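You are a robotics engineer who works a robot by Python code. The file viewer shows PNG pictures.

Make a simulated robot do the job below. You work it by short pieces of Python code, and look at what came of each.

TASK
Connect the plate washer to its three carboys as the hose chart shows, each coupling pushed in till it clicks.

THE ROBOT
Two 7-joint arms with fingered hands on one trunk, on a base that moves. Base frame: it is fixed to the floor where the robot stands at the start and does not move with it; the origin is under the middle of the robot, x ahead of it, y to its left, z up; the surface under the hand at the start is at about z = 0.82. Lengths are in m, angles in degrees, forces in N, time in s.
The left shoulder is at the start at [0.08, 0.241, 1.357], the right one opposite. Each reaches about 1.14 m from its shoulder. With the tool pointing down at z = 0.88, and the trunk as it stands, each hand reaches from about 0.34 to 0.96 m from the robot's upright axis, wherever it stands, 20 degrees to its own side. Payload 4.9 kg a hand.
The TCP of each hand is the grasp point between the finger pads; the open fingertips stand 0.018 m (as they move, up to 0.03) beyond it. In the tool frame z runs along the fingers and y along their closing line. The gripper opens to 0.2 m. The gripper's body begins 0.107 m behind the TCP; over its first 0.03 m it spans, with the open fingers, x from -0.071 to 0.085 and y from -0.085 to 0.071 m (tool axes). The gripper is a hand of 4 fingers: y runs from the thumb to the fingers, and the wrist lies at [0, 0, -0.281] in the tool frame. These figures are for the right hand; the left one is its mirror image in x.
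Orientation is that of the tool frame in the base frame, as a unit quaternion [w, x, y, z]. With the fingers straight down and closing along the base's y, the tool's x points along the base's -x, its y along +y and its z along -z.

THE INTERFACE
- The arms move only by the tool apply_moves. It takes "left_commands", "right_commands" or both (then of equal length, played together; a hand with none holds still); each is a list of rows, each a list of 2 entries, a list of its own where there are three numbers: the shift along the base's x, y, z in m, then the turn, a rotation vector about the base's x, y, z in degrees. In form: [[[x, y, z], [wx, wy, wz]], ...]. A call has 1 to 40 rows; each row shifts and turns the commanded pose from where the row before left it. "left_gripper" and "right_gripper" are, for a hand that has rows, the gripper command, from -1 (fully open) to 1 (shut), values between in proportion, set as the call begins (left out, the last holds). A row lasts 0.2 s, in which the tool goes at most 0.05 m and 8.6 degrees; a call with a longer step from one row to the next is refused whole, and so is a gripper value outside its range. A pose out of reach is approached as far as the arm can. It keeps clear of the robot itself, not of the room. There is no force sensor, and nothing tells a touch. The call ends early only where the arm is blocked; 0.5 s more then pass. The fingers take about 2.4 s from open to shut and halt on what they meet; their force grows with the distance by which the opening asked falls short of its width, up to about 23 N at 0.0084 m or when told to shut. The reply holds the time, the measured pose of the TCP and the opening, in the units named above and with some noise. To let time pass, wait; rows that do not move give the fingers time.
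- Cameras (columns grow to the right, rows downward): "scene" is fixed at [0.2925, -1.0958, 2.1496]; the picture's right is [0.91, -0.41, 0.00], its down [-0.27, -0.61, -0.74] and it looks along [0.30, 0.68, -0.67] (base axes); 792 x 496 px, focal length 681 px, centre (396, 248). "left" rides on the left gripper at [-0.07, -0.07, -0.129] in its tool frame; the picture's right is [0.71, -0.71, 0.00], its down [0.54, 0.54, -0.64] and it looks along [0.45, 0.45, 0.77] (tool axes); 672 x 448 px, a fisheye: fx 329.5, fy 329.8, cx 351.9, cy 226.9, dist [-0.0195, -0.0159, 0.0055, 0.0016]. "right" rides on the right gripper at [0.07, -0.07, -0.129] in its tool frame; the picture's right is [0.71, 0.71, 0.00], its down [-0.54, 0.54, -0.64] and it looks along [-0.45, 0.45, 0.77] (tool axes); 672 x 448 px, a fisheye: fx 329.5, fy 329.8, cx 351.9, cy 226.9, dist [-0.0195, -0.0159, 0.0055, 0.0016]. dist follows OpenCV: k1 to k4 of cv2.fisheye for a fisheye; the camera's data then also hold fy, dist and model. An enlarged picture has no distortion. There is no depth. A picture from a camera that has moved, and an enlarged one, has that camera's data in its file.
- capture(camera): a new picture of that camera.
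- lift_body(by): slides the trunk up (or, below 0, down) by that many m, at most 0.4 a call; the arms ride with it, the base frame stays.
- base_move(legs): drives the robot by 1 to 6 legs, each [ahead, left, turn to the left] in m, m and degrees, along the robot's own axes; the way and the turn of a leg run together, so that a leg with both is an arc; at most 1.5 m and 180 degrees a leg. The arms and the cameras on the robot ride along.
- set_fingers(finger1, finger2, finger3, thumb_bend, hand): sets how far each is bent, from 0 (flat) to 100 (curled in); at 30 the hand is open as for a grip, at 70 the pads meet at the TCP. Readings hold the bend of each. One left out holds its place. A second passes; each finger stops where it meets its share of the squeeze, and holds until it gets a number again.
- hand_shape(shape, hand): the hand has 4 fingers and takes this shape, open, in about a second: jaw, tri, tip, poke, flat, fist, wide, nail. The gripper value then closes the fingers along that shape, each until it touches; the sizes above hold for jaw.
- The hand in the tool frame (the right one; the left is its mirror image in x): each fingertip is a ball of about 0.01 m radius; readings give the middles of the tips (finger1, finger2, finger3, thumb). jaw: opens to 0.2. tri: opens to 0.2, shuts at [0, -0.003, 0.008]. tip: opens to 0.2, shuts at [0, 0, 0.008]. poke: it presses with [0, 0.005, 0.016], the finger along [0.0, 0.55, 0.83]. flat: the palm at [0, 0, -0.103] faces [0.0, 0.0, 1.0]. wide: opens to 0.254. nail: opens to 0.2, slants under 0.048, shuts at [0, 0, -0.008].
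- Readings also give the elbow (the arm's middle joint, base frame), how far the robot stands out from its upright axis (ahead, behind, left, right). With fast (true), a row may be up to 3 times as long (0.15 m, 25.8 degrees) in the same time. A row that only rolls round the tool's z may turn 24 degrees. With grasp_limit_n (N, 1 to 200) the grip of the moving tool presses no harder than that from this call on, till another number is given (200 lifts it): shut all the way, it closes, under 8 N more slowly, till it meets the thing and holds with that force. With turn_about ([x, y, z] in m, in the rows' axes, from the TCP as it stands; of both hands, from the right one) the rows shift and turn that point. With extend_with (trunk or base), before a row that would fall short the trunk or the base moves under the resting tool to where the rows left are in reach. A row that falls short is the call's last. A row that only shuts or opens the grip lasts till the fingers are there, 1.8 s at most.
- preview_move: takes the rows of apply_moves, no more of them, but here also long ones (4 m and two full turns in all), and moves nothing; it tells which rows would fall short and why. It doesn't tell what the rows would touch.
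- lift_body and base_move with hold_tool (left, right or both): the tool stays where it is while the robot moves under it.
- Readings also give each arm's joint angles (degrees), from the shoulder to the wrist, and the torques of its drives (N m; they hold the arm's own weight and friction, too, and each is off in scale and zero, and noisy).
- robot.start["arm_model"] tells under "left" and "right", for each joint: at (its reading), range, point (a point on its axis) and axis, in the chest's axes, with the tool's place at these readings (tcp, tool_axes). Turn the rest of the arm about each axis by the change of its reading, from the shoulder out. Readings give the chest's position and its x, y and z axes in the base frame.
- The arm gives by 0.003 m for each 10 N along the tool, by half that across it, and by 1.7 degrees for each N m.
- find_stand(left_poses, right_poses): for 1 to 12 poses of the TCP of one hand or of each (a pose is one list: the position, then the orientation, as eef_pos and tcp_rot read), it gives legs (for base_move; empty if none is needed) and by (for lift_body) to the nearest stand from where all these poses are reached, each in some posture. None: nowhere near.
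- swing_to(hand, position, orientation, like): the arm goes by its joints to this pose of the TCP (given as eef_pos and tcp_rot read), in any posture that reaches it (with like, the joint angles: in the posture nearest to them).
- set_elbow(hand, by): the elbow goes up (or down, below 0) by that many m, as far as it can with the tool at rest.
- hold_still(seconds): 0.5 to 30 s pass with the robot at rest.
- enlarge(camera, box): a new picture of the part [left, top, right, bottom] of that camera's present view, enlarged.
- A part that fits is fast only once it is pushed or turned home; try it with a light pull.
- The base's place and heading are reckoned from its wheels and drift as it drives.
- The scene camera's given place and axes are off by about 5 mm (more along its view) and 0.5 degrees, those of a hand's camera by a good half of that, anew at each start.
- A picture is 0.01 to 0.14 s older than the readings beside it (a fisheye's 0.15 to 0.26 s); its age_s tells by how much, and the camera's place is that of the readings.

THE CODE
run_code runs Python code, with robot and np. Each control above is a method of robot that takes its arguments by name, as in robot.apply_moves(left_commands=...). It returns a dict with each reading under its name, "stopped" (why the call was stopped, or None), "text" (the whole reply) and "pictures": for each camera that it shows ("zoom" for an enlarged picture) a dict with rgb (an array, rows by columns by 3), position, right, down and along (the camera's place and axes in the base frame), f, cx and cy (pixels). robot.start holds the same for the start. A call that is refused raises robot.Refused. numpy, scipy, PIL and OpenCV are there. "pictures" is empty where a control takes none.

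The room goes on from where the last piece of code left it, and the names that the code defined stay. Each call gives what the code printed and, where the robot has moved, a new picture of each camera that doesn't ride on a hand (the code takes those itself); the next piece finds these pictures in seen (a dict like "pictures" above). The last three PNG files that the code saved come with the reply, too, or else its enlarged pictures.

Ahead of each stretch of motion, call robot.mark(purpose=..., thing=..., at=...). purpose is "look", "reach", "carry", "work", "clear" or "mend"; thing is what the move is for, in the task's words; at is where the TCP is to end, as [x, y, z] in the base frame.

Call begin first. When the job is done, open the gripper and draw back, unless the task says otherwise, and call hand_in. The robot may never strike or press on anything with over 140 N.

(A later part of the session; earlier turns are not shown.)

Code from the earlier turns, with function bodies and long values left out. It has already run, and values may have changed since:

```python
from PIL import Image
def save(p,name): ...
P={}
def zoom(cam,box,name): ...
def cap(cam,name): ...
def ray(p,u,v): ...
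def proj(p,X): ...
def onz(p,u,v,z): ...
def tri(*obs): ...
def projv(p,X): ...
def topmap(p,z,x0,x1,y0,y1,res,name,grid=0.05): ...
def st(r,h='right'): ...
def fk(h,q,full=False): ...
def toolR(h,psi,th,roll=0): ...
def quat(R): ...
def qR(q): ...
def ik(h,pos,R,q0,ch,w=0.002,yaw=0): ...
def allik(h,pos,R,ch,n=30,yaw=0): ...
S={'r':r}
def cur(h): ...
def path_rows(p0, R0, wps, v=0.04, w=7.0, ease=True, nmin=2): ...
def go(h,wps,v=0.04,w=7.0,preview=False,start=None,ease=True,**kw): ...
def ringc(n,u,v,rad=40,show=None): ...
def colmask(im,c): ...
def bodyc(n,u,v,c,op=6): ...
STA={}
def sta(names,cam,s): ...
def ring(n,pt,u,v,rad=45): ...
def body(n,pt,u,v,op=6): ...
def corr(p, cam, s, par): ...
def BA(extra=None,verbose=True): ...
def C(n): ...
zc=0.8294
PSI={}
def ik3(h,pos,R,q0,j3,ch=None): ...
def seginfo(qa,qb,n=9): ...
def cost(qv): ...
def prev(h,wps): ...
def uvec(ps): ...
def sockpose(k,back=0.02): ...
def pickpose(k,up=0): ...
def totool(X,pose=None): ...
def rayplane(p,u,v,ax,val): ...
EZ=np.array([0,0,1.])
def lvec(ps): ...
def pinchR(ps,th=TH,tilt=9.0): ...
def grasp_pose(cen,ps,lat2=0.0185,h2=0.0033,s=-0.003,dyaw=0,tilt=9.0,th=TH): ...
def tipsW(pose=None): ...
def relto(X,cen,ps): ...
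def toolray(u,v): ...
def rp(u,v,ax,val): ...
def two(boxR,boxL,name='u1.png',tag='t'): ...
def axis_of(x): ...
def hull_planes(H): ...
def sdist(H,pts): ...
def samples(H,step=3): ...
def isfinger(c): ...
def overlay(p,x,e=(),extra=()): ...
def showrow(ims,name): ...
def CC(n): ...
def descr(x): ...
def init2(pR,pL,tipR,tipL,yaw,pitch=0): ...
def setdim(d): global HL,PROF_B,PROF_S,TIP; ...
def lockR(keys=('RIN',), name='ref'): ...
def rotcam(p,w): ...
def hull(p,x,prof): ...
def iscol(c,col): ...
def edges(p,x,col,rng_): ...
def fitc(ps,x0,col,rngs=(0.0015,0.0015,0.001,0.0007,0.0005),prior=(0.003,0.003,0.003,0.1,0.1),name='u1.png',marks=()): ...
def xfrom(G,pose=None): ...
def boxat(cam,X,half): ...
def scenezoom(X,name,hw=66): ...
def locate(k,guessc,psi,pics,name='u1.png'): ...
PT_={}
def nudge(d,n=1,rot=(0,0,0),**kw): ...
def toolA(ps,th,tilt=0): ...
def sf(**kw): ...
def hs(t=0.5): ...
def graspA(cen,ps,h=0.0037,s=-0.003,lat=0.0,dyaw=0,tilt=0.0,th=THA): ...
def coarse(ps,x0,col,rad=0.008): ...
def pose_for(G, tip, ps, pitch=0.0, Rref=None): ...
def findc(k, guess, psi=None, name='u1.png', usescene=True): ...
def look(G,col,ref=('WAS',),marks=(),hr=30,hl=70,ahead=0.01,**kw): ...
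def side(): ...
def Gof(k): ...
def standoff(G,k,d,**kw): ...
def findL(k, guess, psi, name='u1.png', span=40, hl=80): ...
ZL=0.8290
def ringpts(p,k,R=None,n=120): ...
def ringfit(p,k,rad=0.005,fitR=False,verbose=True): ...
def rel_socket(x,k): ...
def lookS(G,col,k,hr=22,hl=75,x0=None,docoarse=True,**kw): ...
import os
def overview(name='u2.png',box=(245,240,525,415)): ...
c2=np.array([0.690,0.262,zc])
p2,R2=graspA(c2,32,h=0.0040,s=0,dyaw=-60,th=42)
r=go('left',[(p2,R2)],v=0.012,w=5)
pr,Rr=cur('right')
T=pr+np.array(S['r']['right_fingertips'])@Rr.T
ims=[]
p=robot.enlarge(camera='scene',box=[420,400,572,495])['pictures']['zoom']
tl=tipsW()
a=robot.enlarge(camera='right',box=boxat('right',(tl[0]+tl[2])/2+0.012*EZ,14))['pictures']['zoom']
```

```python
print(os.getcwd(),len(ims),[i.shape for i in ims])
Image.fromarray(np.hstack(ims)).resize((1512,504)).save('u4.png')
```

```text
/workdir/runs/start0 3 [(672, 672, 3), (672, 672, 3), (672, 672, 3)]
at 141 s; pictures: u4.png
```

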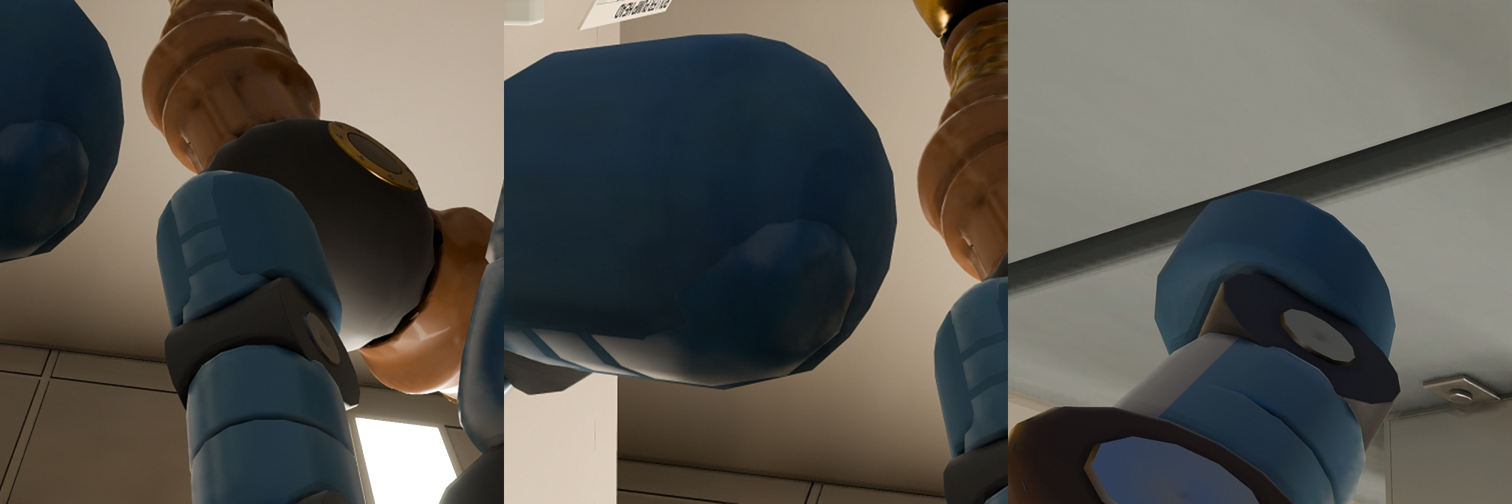

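```python
c=PT_['g1'].copy()
pg,Rg=graspA(c-0.001*uvec(33)+0.001*lvec(33),40,h=0.0042,s=-0.002,th=40)
robot.mark(purpose='reach',thing='green hose coupling',at=pg.tolist())
r=go('left',[(pg,Rg)],v=0.012,w=7)
st(r,'left')
S['w']=lockR(('WAS',))
x=findL('g1',c[:2],55,span=40)
print(relto(tipsW(),PT_['g1'],PSI['g1']))
two(boxat('right',c+0.01*EZ,24),boxat('left',c,80),'u2.png')
```

```text
t 143.7 stop None pos [0.6863, 0.2581, 0.8387] q [-0.309, 0.851, -0.398, 0.149] open 0.0334 bend [62.0, 100.0, 62.0, 87.0]
 tips [[-0.0271, -0.0015, 0.0097], [0.0004, -0.0244, -0.0667], [0.0289, 0.0003, 0.0087], [-0.0004, 0.0211, -0.0232]] J [-31.4, 89.7, 137.0, 123.5, -5.9, -46.6, 80.9]
WAS [  343.4   356.  10677. ] [350.5 362.8]
edge pts [[233, 62]] med 0.0 scale [0.995] off [0. 0.]
g1 [0.6928 0.267  0.8294] 103.20153922633855
[[ 20.4  13.9   2.6]
 [-17.9  30.2  76. ]
 [-30.7  -9.3   2.7]
 [-20.6  36.4  13.4]]
at 144 s; pictures: scene, u1.png, u2.png
```

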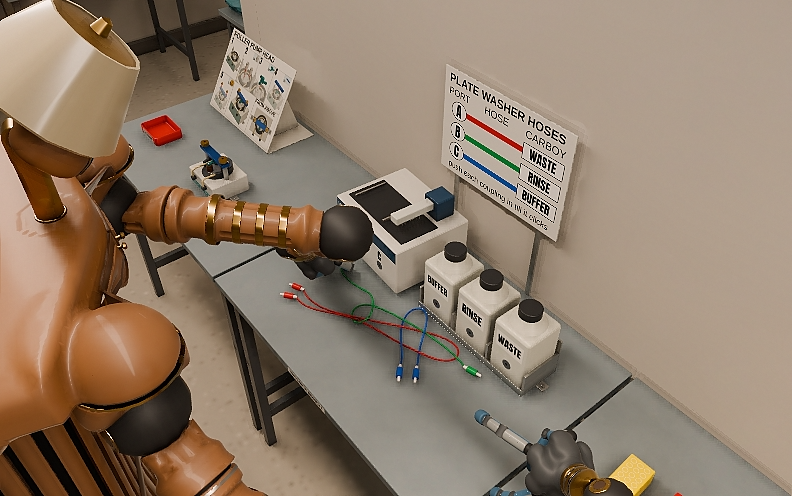

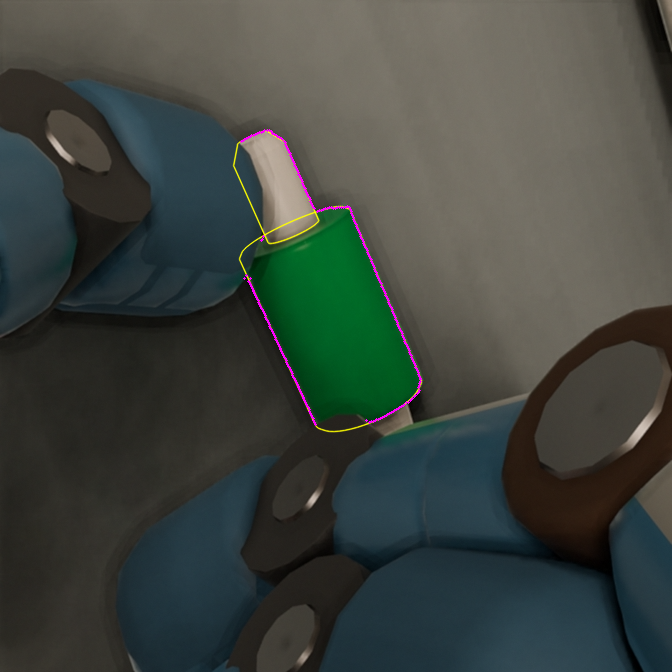

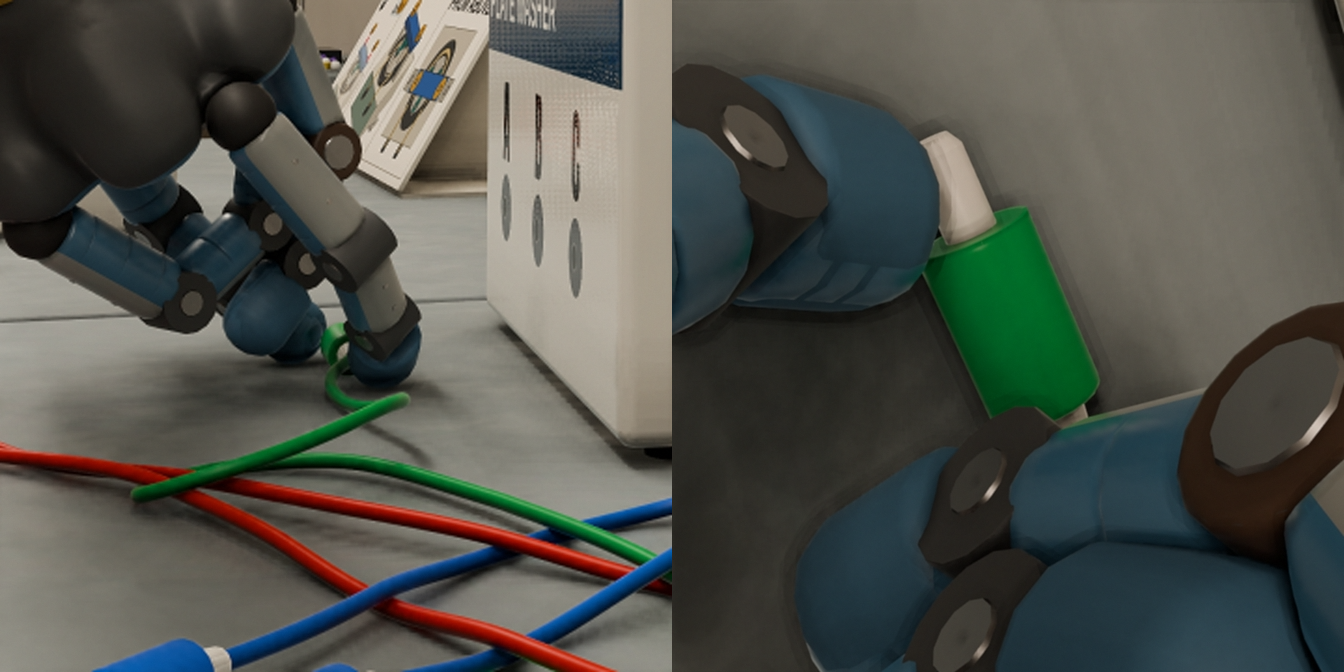

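```python
c=np.array([0.671,0.262,zc])
pg,Rg=graspA(c,106,h=0.0045,s=-0.002,th=40)
pm,Rm=graspA([0.677,0.263,zc],62,h=0.0042,s=-0.001,th=40)
go('left',[(pm,Rm),(pg,Rg)],v=0.012,w=7,preview=True)
robot.mark(purpose='reach',thing='green hose coupling',at=pg.tolist())
r=go('left',[(pm,Rm),(pg,Rg)],v=0.012,w=7)
st(r,'left')
S['w']=lockR(('WAS',))
x=findL('g1',c[:2],112,span=40)
print(relto(tipsW(),PT_['g1'],PSI['g1']))
two(boxat('right',c+0.01*EZ,24),boxat('left',c,80),'u2.png')
```

```text
12 every row is in reach
left fingertips at the last pose, as now bent (base frame): [[0.643, 0.254, 0.833], [0.679, 0.233, 0.905], [0.7, 0.266, 0.833], [0.68, 0.226, 0.843]]
t 147.3 stop None pos [0.6734, 0.2546, 0.8409] q [-0.34, 0.93, 0.131, -0.046] open 0.034 bend [62.0, 100.0, 62.0, 86.0]
 tips [[-0.0284, -0.0003, 0.0095], [0.0004, -0.0244, -0.0667], [0.0295, 0.0027, 0.0082], [-0.0001, 0.0213, -0.0244]] J [-28.8, 96.3, 139.2, 100.3, 17.9, 22.8, 102.7]
WAS [  343.8   356.6 10714. ] [351.2 363.3]
edge pts [[133, 99]] med 0.04 scale [0.999] off [-0. -0.]
g1 [0.679  0.2579 0.8294] 111.42395168621186
[[  8.   34.1   4.3]
 [-25.3   8.6  78.2]
 [ -0.6 -23.3   3.6]
 [-32.9   9.6  16.4]]
at 148 s; pictures: scene, u1.png, u2.png
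```

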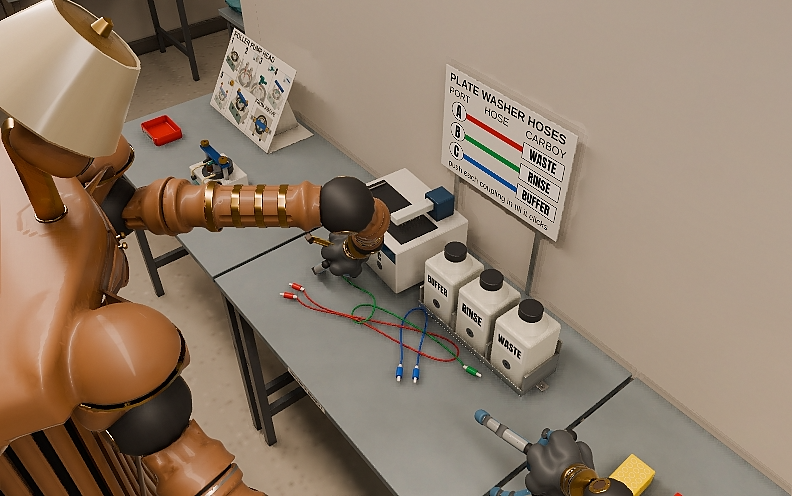

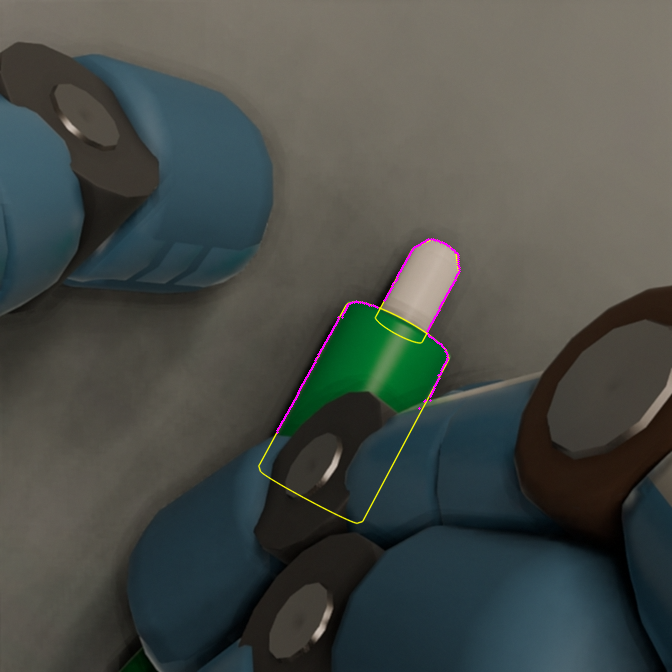

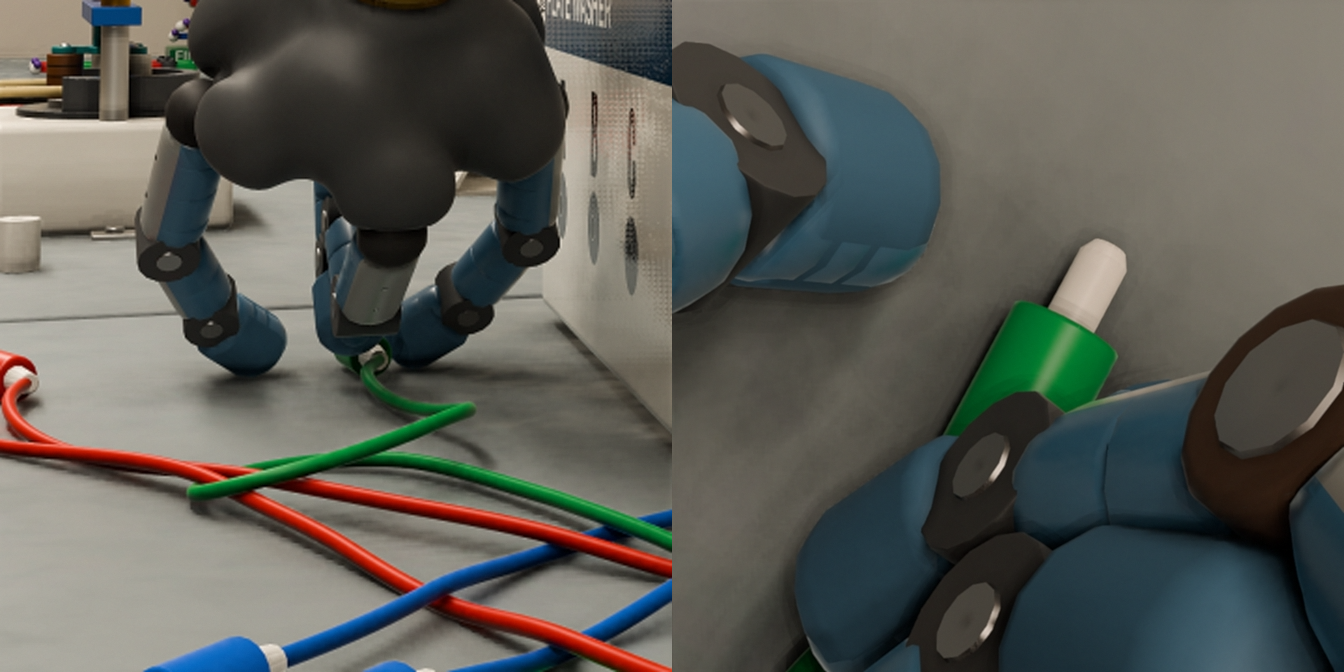

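```python
psg=PSI['g1']; c=PT_['g1']+0.0055*lvec(psg)
pg,Rg=graspA(c,psg,h=0.0035,s=-0.002,th=40)
r=go('left',[(pg,Rg)],v=0.012,w=7)
print(relto(tipsW(),c,psg)[[0,2]])
sf(finger1=69,finger3=69)
print(relto(tipsW(),c,psg)[[0,2]])
PT_['g1']=c
G=Gof('g1')
x,G=look(G,'g',hr=14)
```

```text
[[ -1.9  30.9   3. ]
 [ -0.6 -28.5   2.4]]
150.2 [67.0, 100.0, 68.0, 86.0] [[-0.0188, 0.0032, 0.0081], [0.0002, -0.024, -0.0661], [0.0129, -0.0001, 0.0095], [0.0004, 0.0206, -0.023]]
[[ -4.7  20.    2.5]
 [ -1.1 -11.7   3.4]]
WAS [  344.1   356.4 10721. ] [350.8 362.7]
coarse shift [-2.  -1.1 -4.8] [0.0004, 0.0004]
edge pts [[18, 0], [159, 109]] med 0.05 scale [0.999 1.006] off [-0.2  0.  -0.1 -0.1]
centre [0.6727 0.2549 0.8243] yaw 116.9 pitch 3.8 | tool: centre [-0.2  4.9 16.5] axis [-0.092 -0.803  0.588]
tips [[-2.4, 18.9, 7.6], [-1.9, -13.0, 8.5]] t 150.2
at 150 s; pictures: scene, u1.png
```

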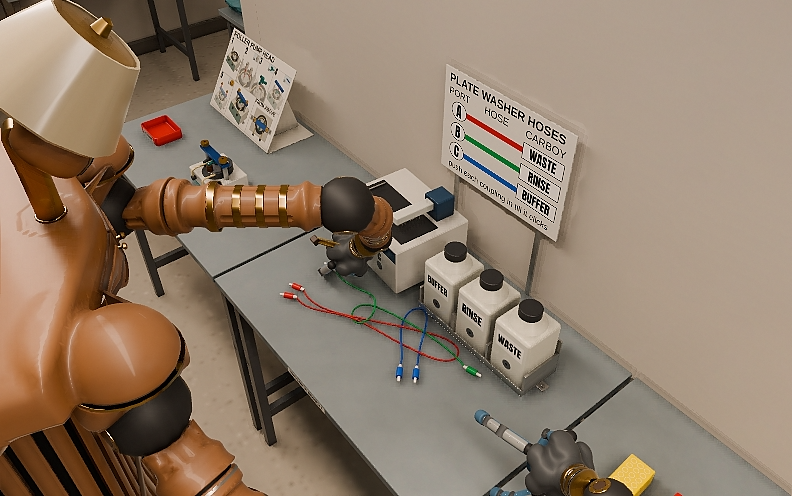

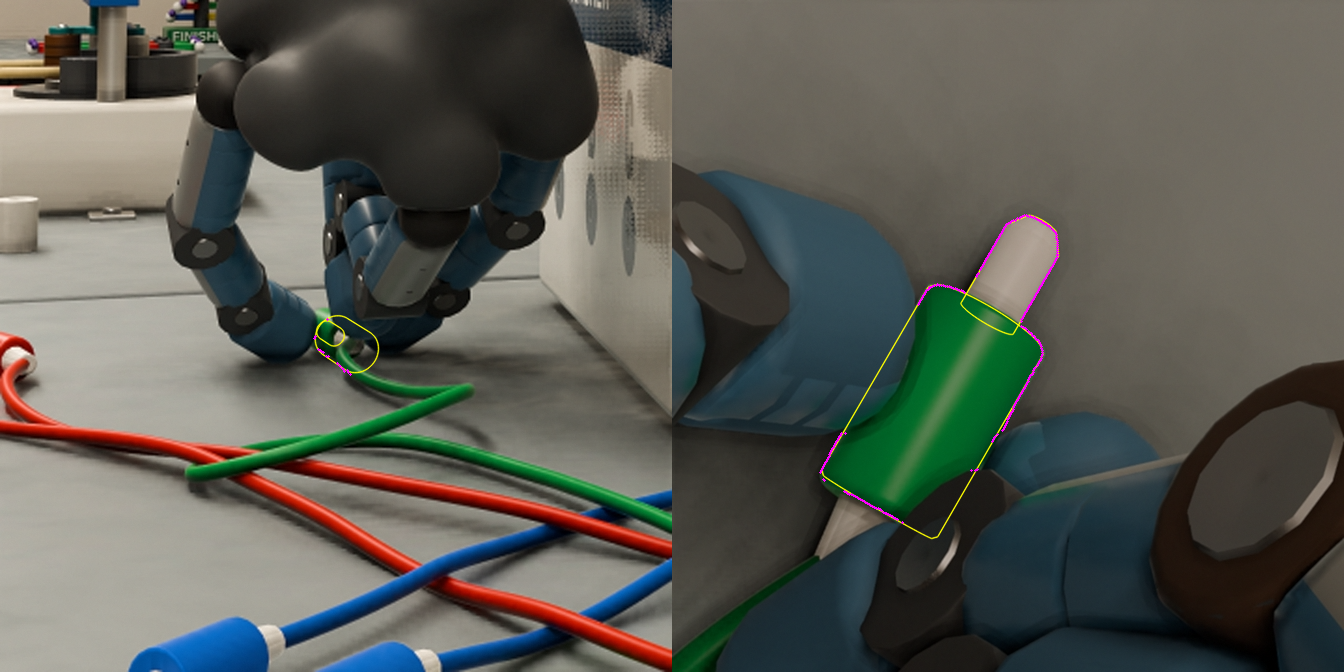

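```python
x=findL('g1',c[:2],114,span=12,name='u2.png'); print(relto(tipsW(),PT_['g1'],PSI['g1'])[[0,2]])
robot.mark(purpose='reach',thing='green hose coupling',at=cur('left')[0].tolist())
sf(finger1=71,finger3=71)
x=findL('g1',c[:2],114,span=12,name='u1.png'); print(relto(tipsW(),PT_['g1'],PSI['g1'])[[0,2]])
a=robot.enlarge(camera='right',box=boxat('right',c+0.005*EZ,14))['pictures']['zoom']; Image.fromarray(a['rgb'][::-1,::-1]).save('u3.png')
print(S['r']['text'])
```

```text
edge pts [[126, 100]] med 0.03 scale [0.989] off [-0. -0.]
g1 [0.6713 0.2526 0.8294] 115.50287768252456
[[ -1.4  16.6   2.5]
 [ -0.1 -15.3   3.4]]
151.5 [63.0, 100.0, 71.0, 88.0] [[-0.0203, -0.0067, 0.0131], [0.0002, -0.024, -0.0661], [0.0069, -0.0002, 0.0056], [0.0002, 0.0212, -0.0233]]
edge pts [[101, 86]] med 0.03 scale [0.993] off [-0. -0.]
g1 [0.6668 0.2534 0.8294] 90.68247047006241
[[ -0.3  14.6   2.9]
 [  0.2 -14.3   4.3]]
clock: 151.5
left_eef_pos: [0.6761, 0.2478, 0.8379]
left_tcp_rot: [-0.334, 0.924, 0.174, -0.068]
left_opening: 0.0357
left_shape: fingers
left_bend: [63.0, 100.0, 71.0, 88.0]
left_fingertips: [[-0.0203, -0.0067, 0.0131], [0.0002, -0.024, -0.0661], [0.0069, -0.0002, 0.0056], [0.0002, 0.0212, -0.0233]]
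left_joint angles: [-27.9, 95.6, 138.8, 96.4, 19.5, 29.6, 105.1]
left_joint torques: [-1.38, 31.66, -8.38, -2.38, -0.14, 0.06, -0.79]
left_elbow: [0.5889, -0.1467, 1.368]
right_eef_pos: [0.8083, -0.5279, 0.9859]
right_tcp_rot: [0.186, -0.313, 0.838, 0.406]
right_opening: 0.1399
right_shape: fingers
right_bend: [30.0, 30.0, 100.0, 32.0]
right_fingertips: [[0.1088, 0.0001, 0.0088], [-0.0002, 0.1087, 0.0077], [0.026, -0.0001, -0.0562], [-0.0005, -0.1098, 0.0084]]
right_joint angles: [64.0, 53.2, -67.9, 81.2, 101.2, -89.5, -120.0]
right_joint torques: [0.59, 29.64, 12.5, 8.84, 1.45, 0.52, 0.06]
right_elbow: [0.3779, -0.755, 1.0988]
trunk travel left (down, up): [-0.375, 0.465]
robot x, y, heading: [0.1036, -0.2034, 0.2]
stands out: [0.799, 0.3, 0.471, 0.646]
chest position: [0.1058, -0.2052, 1.3549]
chest axes: [[1.0, 0.002, -0.0047], [-0.002, 1.0, 0.0021], [0.0047, -0.0021, 1.0]]
at 151 s; pictures: scene, u2.png, u1.png, u3.png
```

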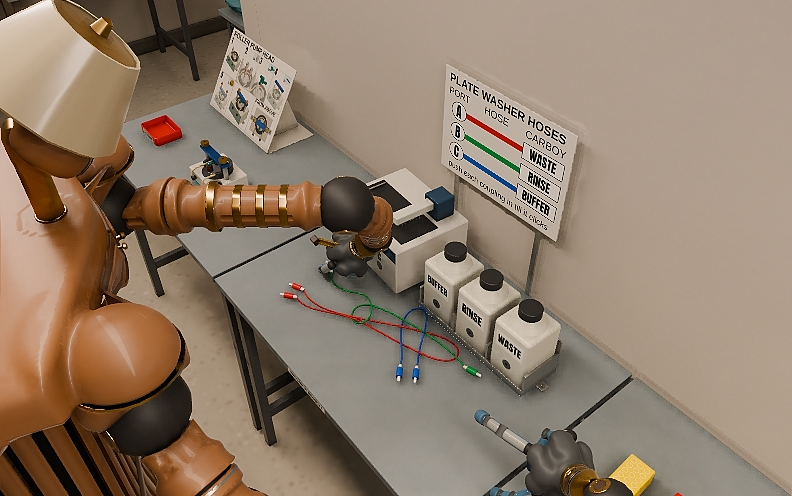

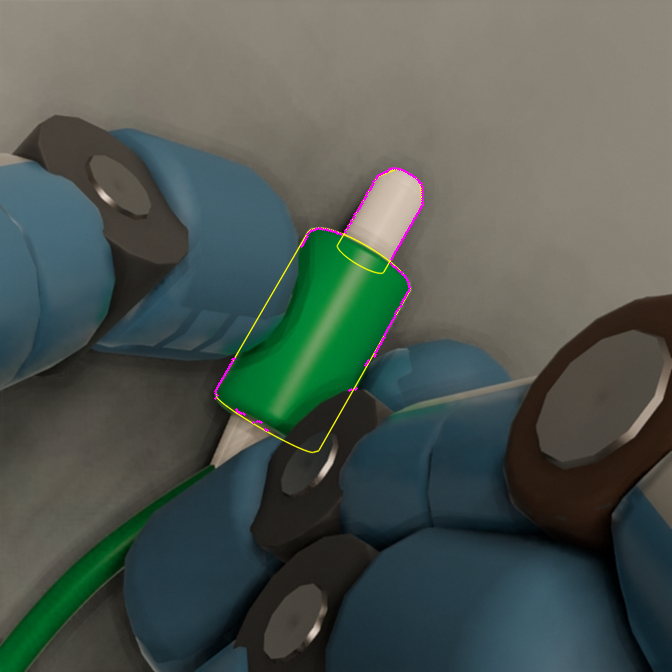

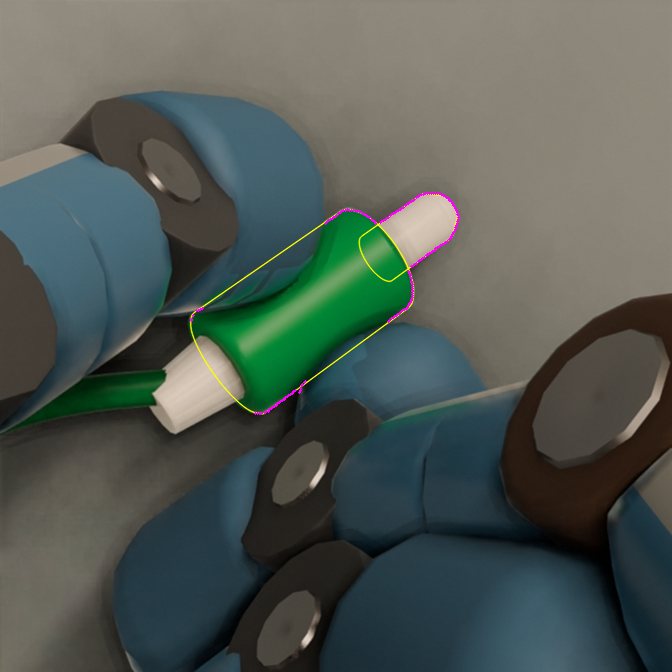

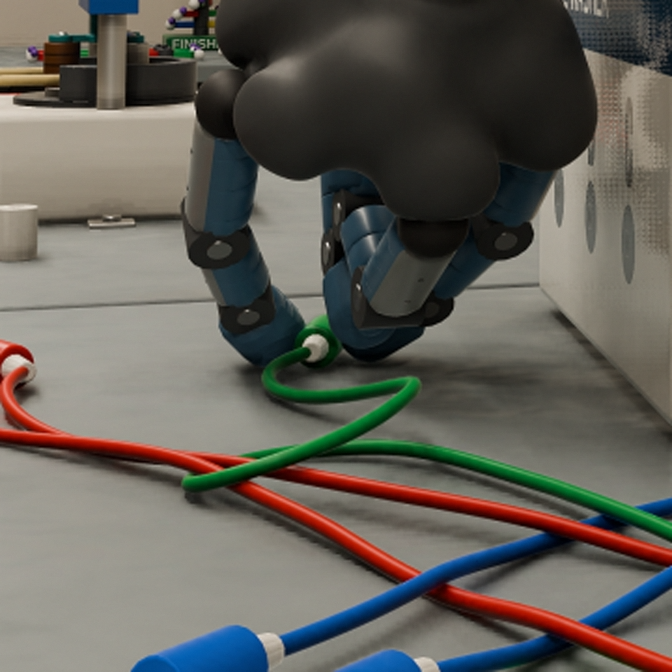

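```python
G=Gof('g1')
robot.mark(purpose='carry',thing='green hose coupling',at=(cur('left')[0]+0.012*EZ).tolist())
nudge(0.012*EZ,3); print(S['r']['left_bend'],S['r']['left_fingertips'])
x,G=look(G,'g',hr=14)
```

```text
[66.0, 100.0, 69.0, 88.0] [[-0.0137, -0.0064, 0.0122], [0.0002, -0.024, -0.0661], [0.0109, -0.0001, 0.009], [0.0002, 0.0212, -0.0233]]
WAS [  343.9   356.7 10743. ] [350.8 363.1]
coarse shift [ 1.4 -1.6 -0.5] [0.0055, 0.0055]
edge pts [[7, 0], [45, 4]] med 0.1 scale [1.    0.999] off [-0. -0.  0. -0.]
centre [0.6681 0.255  0.8384] yaw 99.7 pitch -9.5 | tool: centre [-4.8 -0.5 12.6] axis [ 0.203 -0.636  0.744]
tips [[2.3, 9.5, 4.1], [0.6, -15.9, 2.4]] t 152.5
at 152 s; pictures: scene, u1.png
```

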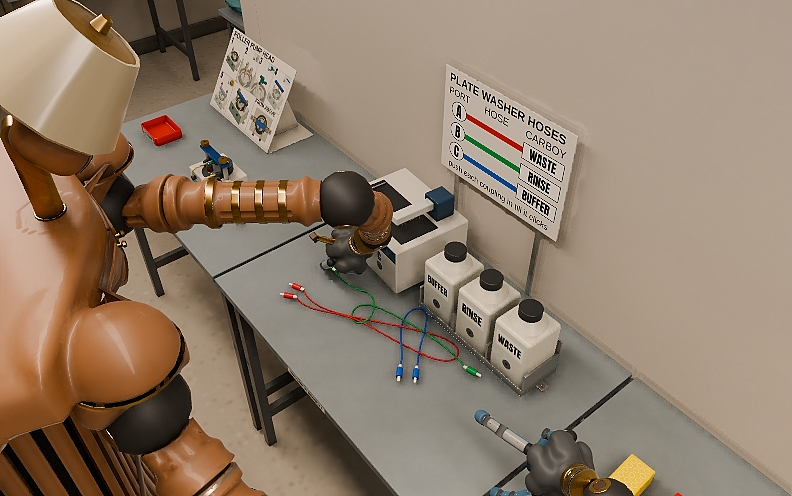

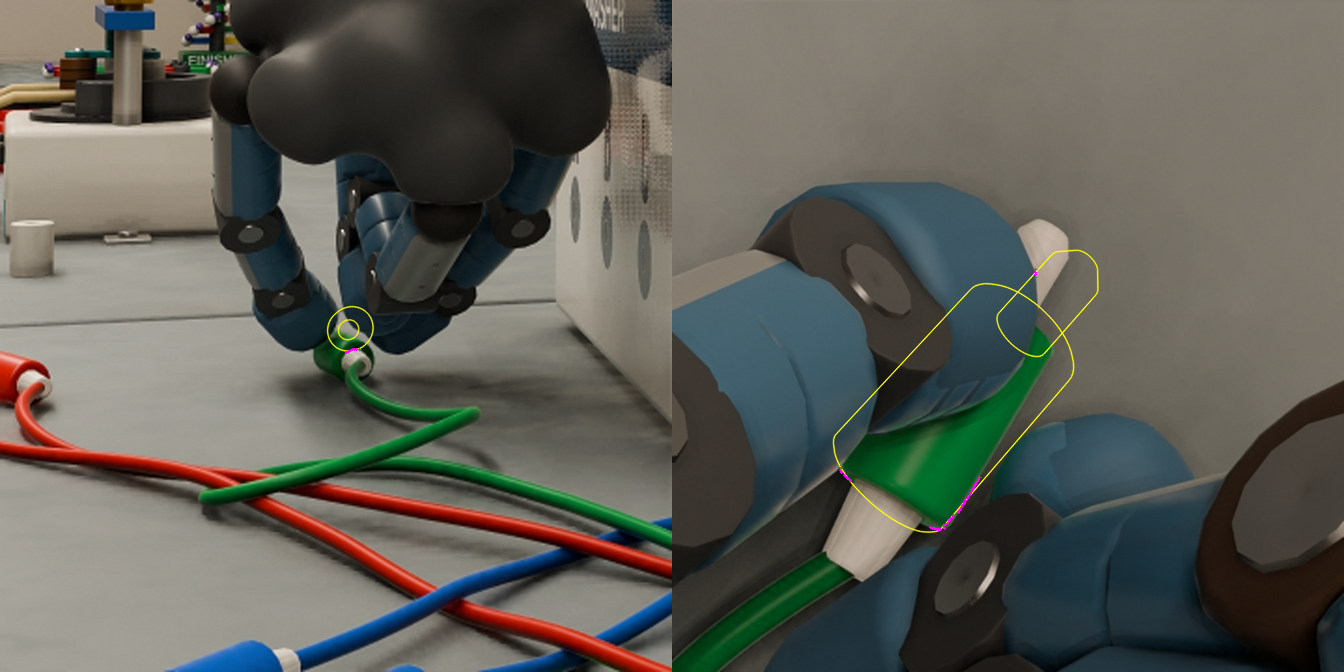

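```python
robot.mark(purpose='mend',thing='green hose coupling',at=cur('left')[0].tolist())
sf(finger1=65,finger3=65,thumb_bend=84.5)
S['w']=lockR(('WAS',))
x=findL('g1',(0.668,0.254),112,span=24,name='u1.png'); print(relto(tipsW(),PT_['g1'],PSI['g1']))
c=PT_['g1']
two(boxat('right',c+0.01*EZ,24),boxat('left',c-0.02*uvec(PSI['g1']),90),'u2.png')
```

```text
153.8 [63.0, 100.0, 65.0, 85.0] [[-0.0254, -0.0001, 0.011], [-0.0006, -0.0251, -0.0639], [0.0228, 0.0, 0.0084], [0.0002, 0.0169, -0.0182]]
WAS [  344.3   356.4 10711. ] [350.7 362.7]
edge pts [[220, 94]] med 0.06 scale [0.985] off [-0.  -0.1]
g1 [0.67   0.2574 0.8294] 114.26183149285738
[[ -1.7  23.3  10.1]
 [-31.6  -0.6  83.5]
 [ -5.7 -24.7  11.7]
 [-34.6  -0.8  21.5]]
at 154 s; pictures: scene, u1.png, u2.png
```

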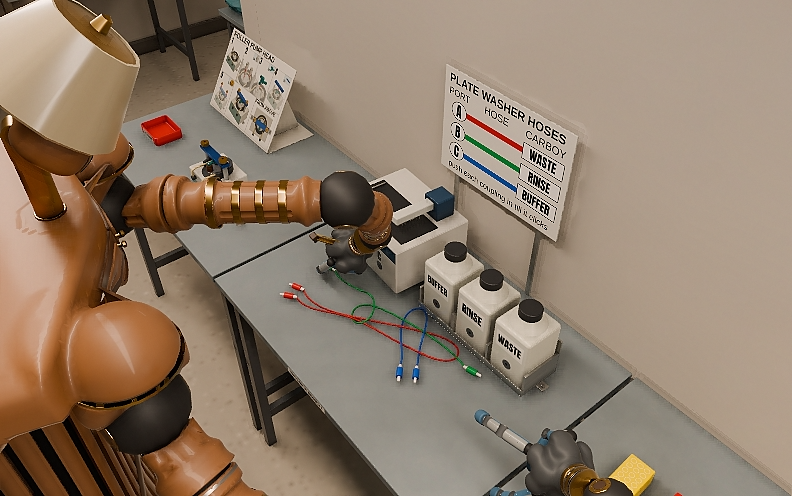

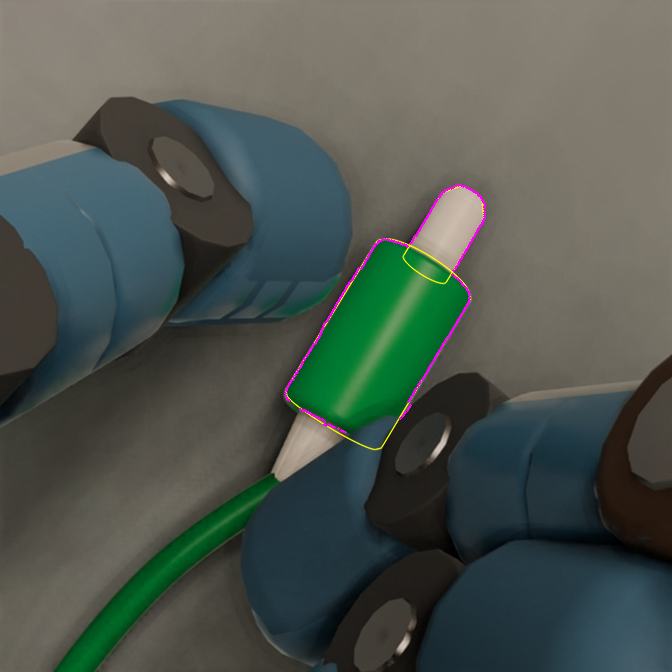

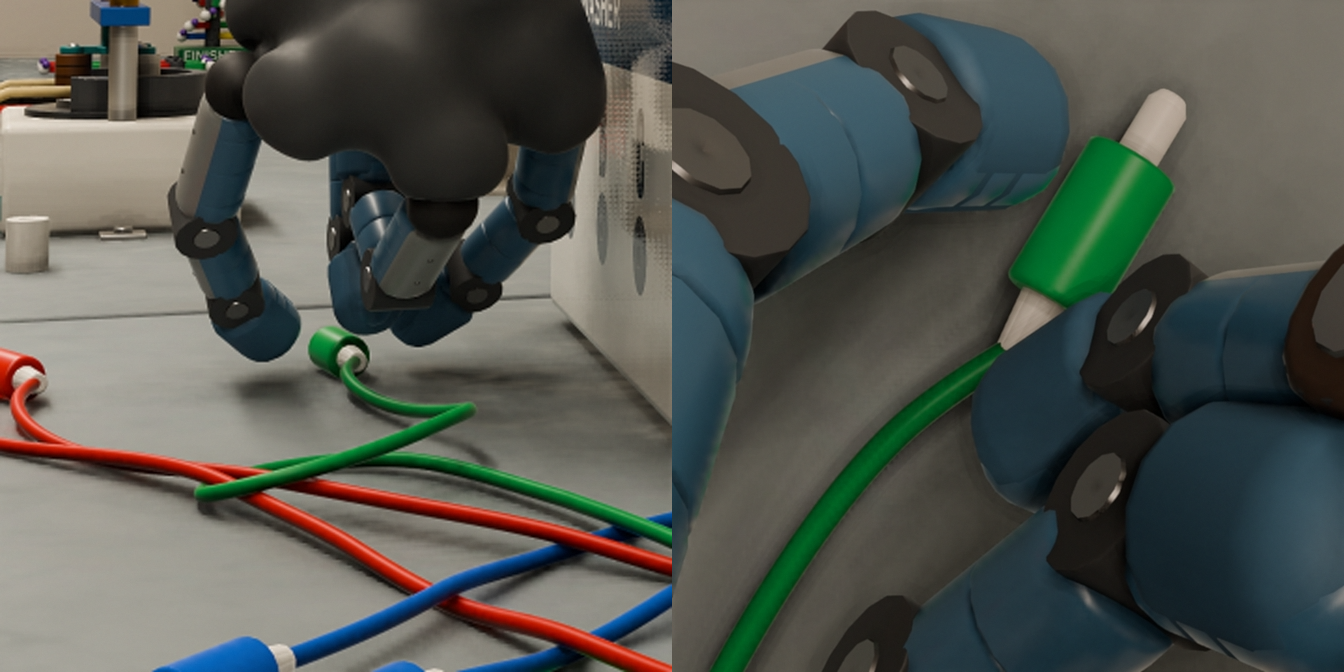

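```python
def pinch_pose(cen,ps,h,s=0.0,lat=0.0,th=43,dyaw=0,mid=None):
    R=toolA(ps+dyaw,th); T=np.array(S['r']['left_fingertips']); m=(T[0]+T[2])/2 if mid is None else np.array(mid)
    return np.array([cen[0],cen[1],zc])+s*uvec(ps)+lat*lvec(ps)+h*EZ-R@m,R
sf(finger1=66.4,finger3=66.2,thumb_bend=83.3)
c=PT_['g1'].copy(); psg=PSI['g1']
pg,Rg=pinch_pose(c,psg,0.0036,s=-0.001,th=43)
r=go('left',[(pg+0.007*EZ,Rg),(pg,Rg)],v=0.005,w=3)
print(S['r']['left_fingertips']); print(relto(tipsW(),c,psg))
S['w']=lockR(('WAS',))
two(boxat('right',c+0.01*EZ,24),boxat('left',c-0.01*uvec(psg),80),'u2.png')
```

```text
155.1 [66.0, 100.0, 66.0, 85.0] [[-0.0199, 0.0004, 0.008], [0.0002, -0.0252, -0.0633], [0.0205, 0.0006, 0.0095], [0.0003, 0.0152, -0.0141]]
[[-0.0199, 0.0004, 0.008], [0.0002, -0.0252, -0.0633], [0.0205, 0.0006, 0.0095], [0.0002, 0.0165, -0.016]]
[[  1.4  19.4   4.7]
 [-28.4  -0.7  74.3]
 [  2.3 -21.    3.4]
 [-26.7  -0.7  11.3]]
WAS [  344.4   356.8 10709. ] [350.8 363. ]
at 157 s; pictures: scene, u2.png
```

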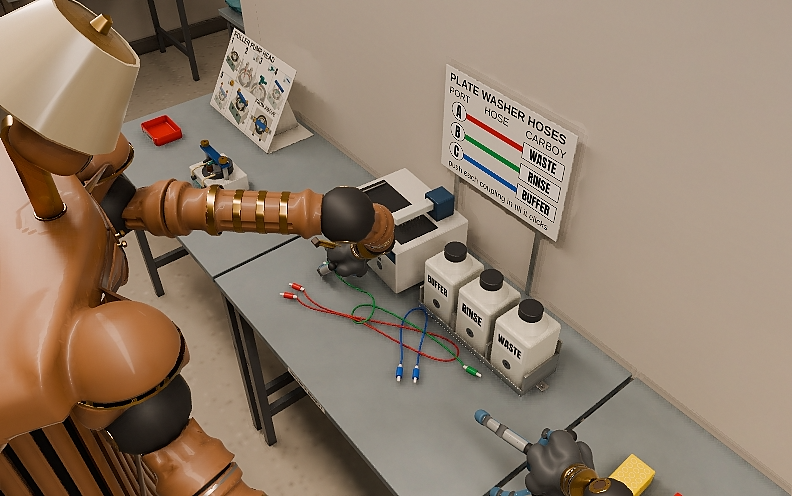

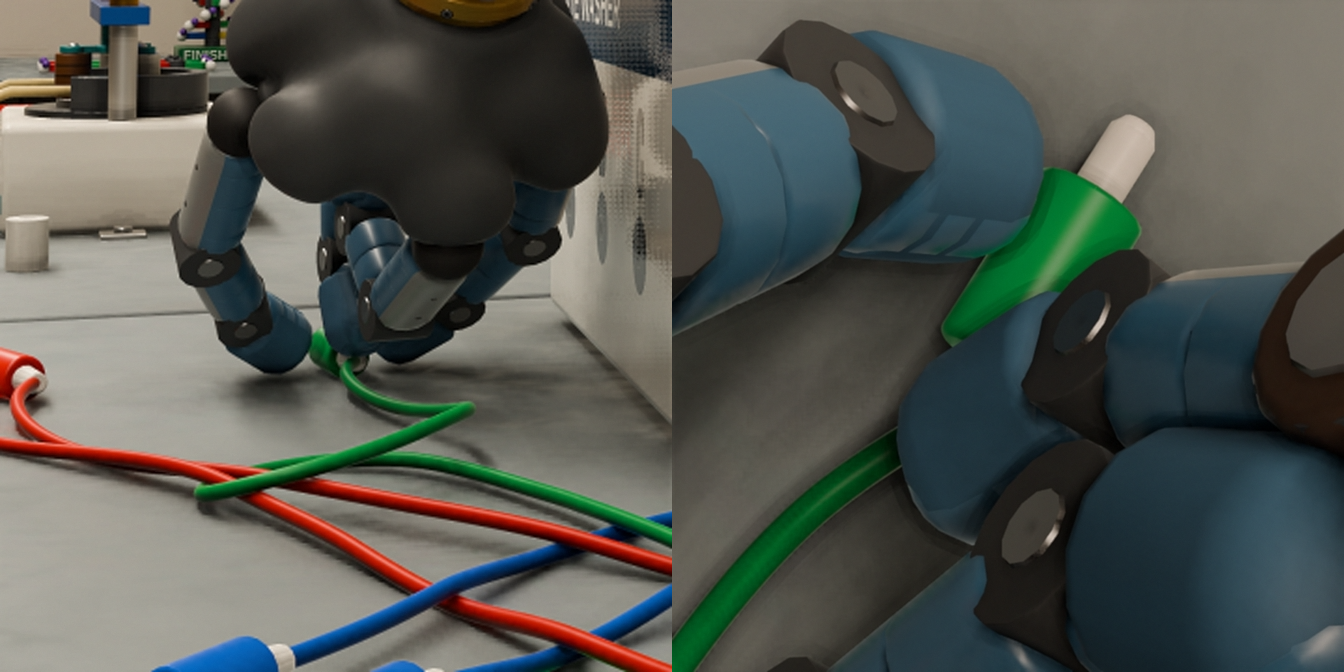

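```python
def fitL(x0,col='g',name='u1.png',hl=70,ztab=True):
    X=np.array(x0[:3]); p=robot.enlarge(camera='left',box=boxat('left',X,hl))['pictures']['zoom']; P['tL']=p; STA['tL']=('left',None); p=CC('tL')
    x=np.array(x0,float)
    for it in range(3):
        if ztab: a=abs(x[4]); x[2]=ZL-0.0078+0.0078*np.cos(a)+0.01285*np.sin(a)
        x=fitc([p],x,col,prior=(0.003,0.003,0.0001 if ztab else 0.003,0.1,0.3),name=name)
    print(x[:3],np.degrees(x[3:])); return x
x=fitL(np.r_[c[:2],ZL,np.radians(psg),0.05])
print(relto(tipsW(),x[:3]+(zc-ZL)*EZ,np.degrees(x[3])))
```

```text
edge pts [[116, 108]] med 0.03 scale [0.996] off [-0.  0.]
edge pts [[116, 108]] med 0.04 scale [0.998] off [-0. -0.]
edge pts [[117, 108]] med 0.04 scale [0.998] off [-0. -0.]
[0.669  0.2549 0.8291] [114.3019   0.5098]
[[  3.3  17.4   4.6]
 [-26.5  -2.7  74.2]
 [  4.2 -23.    3.3]
 [-24.8  -2.7  11.2]]
at 157 s; pictures: u1.png
```

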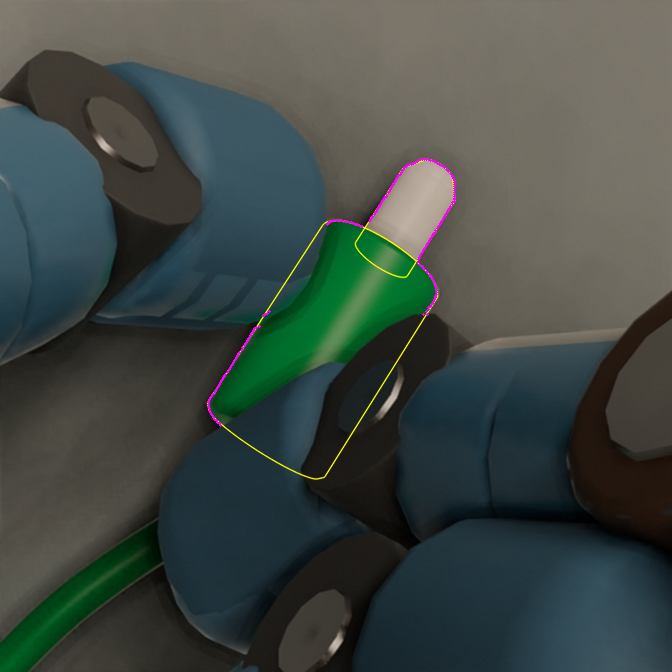

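```python
c=np.r_[x[:2],zc]; psg=np.degrees(x[3])
pg,Rg=pinch_pose(c,psg,0.0028,s=-0.001,lat=0.0008,th=46)
r=go('left',[(pg+0.005*EZ,Rg),(pg,Rg)],v=0.004,w=3)
print(S['r']['left_fingertips']); print(relto(tipsW(),c,psg))
S['w']=lockR(('WAS',))
two(boxat('right',c+0.01*EZ,24),boxat('left',c-0.01*uvec(psg),80),'u2.png')
x=fitL(np.r_[c[:2],ZL,np.radians(psg),0.1])
print(relto(tipsW(),x[:3]+(zc-ZL)*EZ,np.degrees(x[3])))
```

```text
[[-0.0199, 0.0004, 0.008], [0.0002, -0.0252, -0.0633], [0.0205, 0.0006, 0.0095], [0.0008, 0.0165, -0.0191]]
[[ -3.4  22.6   5.1]
 [-37.    2.4  73. ]
 [ -2.6 -17.8   3.8]
 [-34.1   2.   12.3]]
WAS [  344.3   356.6 10706. ] [351.  363.1]
edge pts [[191, 103]] med 0.04 scale [0.989] off [-0. -0.]
edge pts [[191, 103]] med 0.04 scale [0.994] off [-0. -0.]
edge pts [[191, 103]] med 0.04 scale [0.994] off [-0. -0.]
[0.6678 0.2552 0.8292] [114.1243   0.8562]
[[ -4.3  21.6   4.9]
 [-37.8   1.3  72.8]
 [ -3.3 -18.8   3.6]
 [-35.    0.9  12.1]]
at 158 s; pictures: scene, u2.png, u1.png
```

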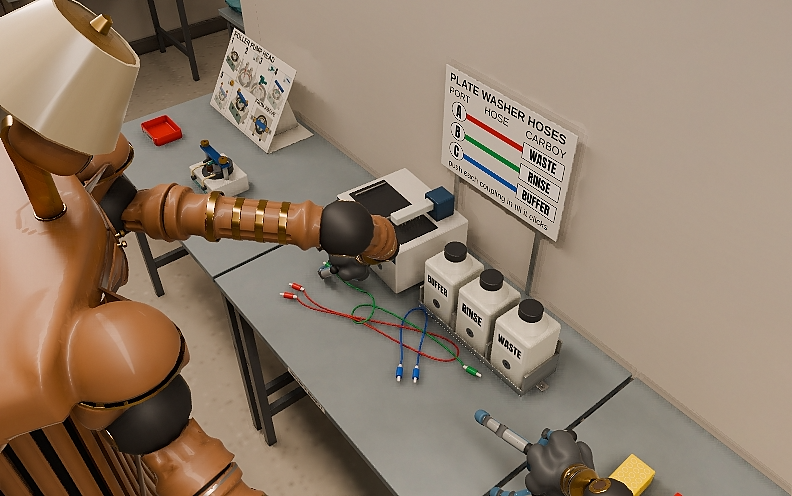

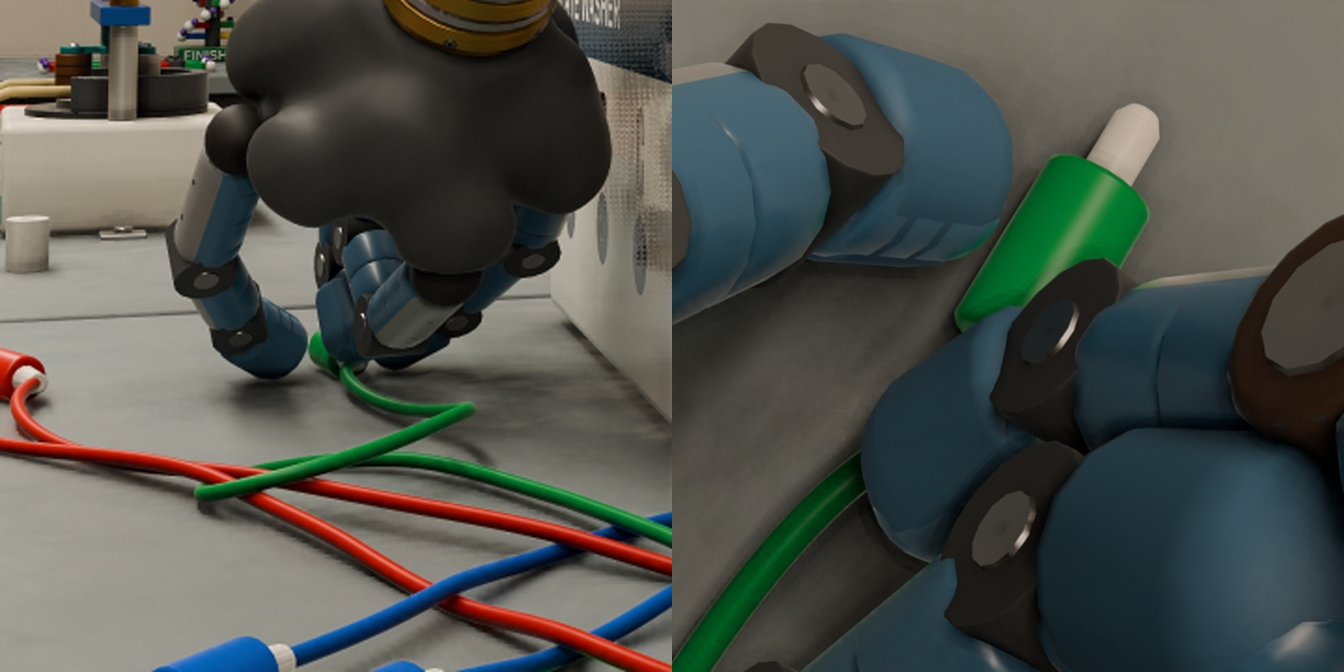

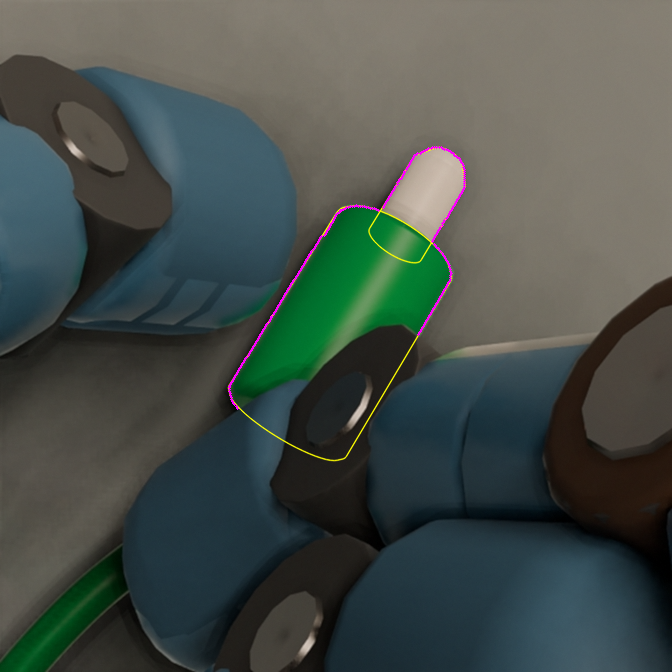

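```python
c=np.r_[x[:2],zc]; psg=np.degrees(x[3])
nudge(0.0035*uvec(psg)-0.0012*EZ-0.0008*lvec(psg),2)
print(relto(tipsW(),c,psg))
sf(thumb_bend=81)
print(relto(tipsW(),c,psg))
S['w']=lockR(('WAS',))
two(boxat('right',c+0.01*EZ,24),boxat('left',c-0.01*uvec(psg),80),'u2.png')
x=fitL(np.r_[c[:2],ZL,np.radians(psg),0.1])
print(relto(tipsW(),x[:3]+(zc-ZL)*EZ,np.degrees(x[3])))
```

```text
[[ -0.1  21.2   2.1]
 [-33.4   0.9  70. ]
 [  1.1 -19.2   0.8]
 [-26.9   2.1   7.5]]
160.6 [66.0, 100.0, 66.0, 83.0] [[-0.0199, 0.0004, 0.008], [0.0003, -0.025, -0.0623], [0.0205, 0.0006, 0.0095], [0.0002, 0.0129, -0.0121]]
[[ -0.   21.3   2.1]
 [-32.7   0.9  69.2]
 [  1.1 -19.1   0.8]
 [-23.1   1.1   7.1]]
WAS [  344.2   356.6 10703. ] [350.9 363.5]
edge pts [[204, 105]] med 0.03 scale [0.984] off [ 0.  -0.1]
edge pts [[204, 104]] med 0.04 scale [0.987] off [-0. -0.]
edge pts [[204, 104]] med 0.04 scale [0.987] off [-0. -0.]
[0.6654 0.2618 0.8298] [112.1376   3.5469]
[[ -7.7  21.6   1.3]
 [-39.7   0.   68.4]
 [ -5.2 -18.7   0.1]
 [-30.1   0.6   6.3]]
at 161 s; pictures: scene, u2.png, u1.png
```

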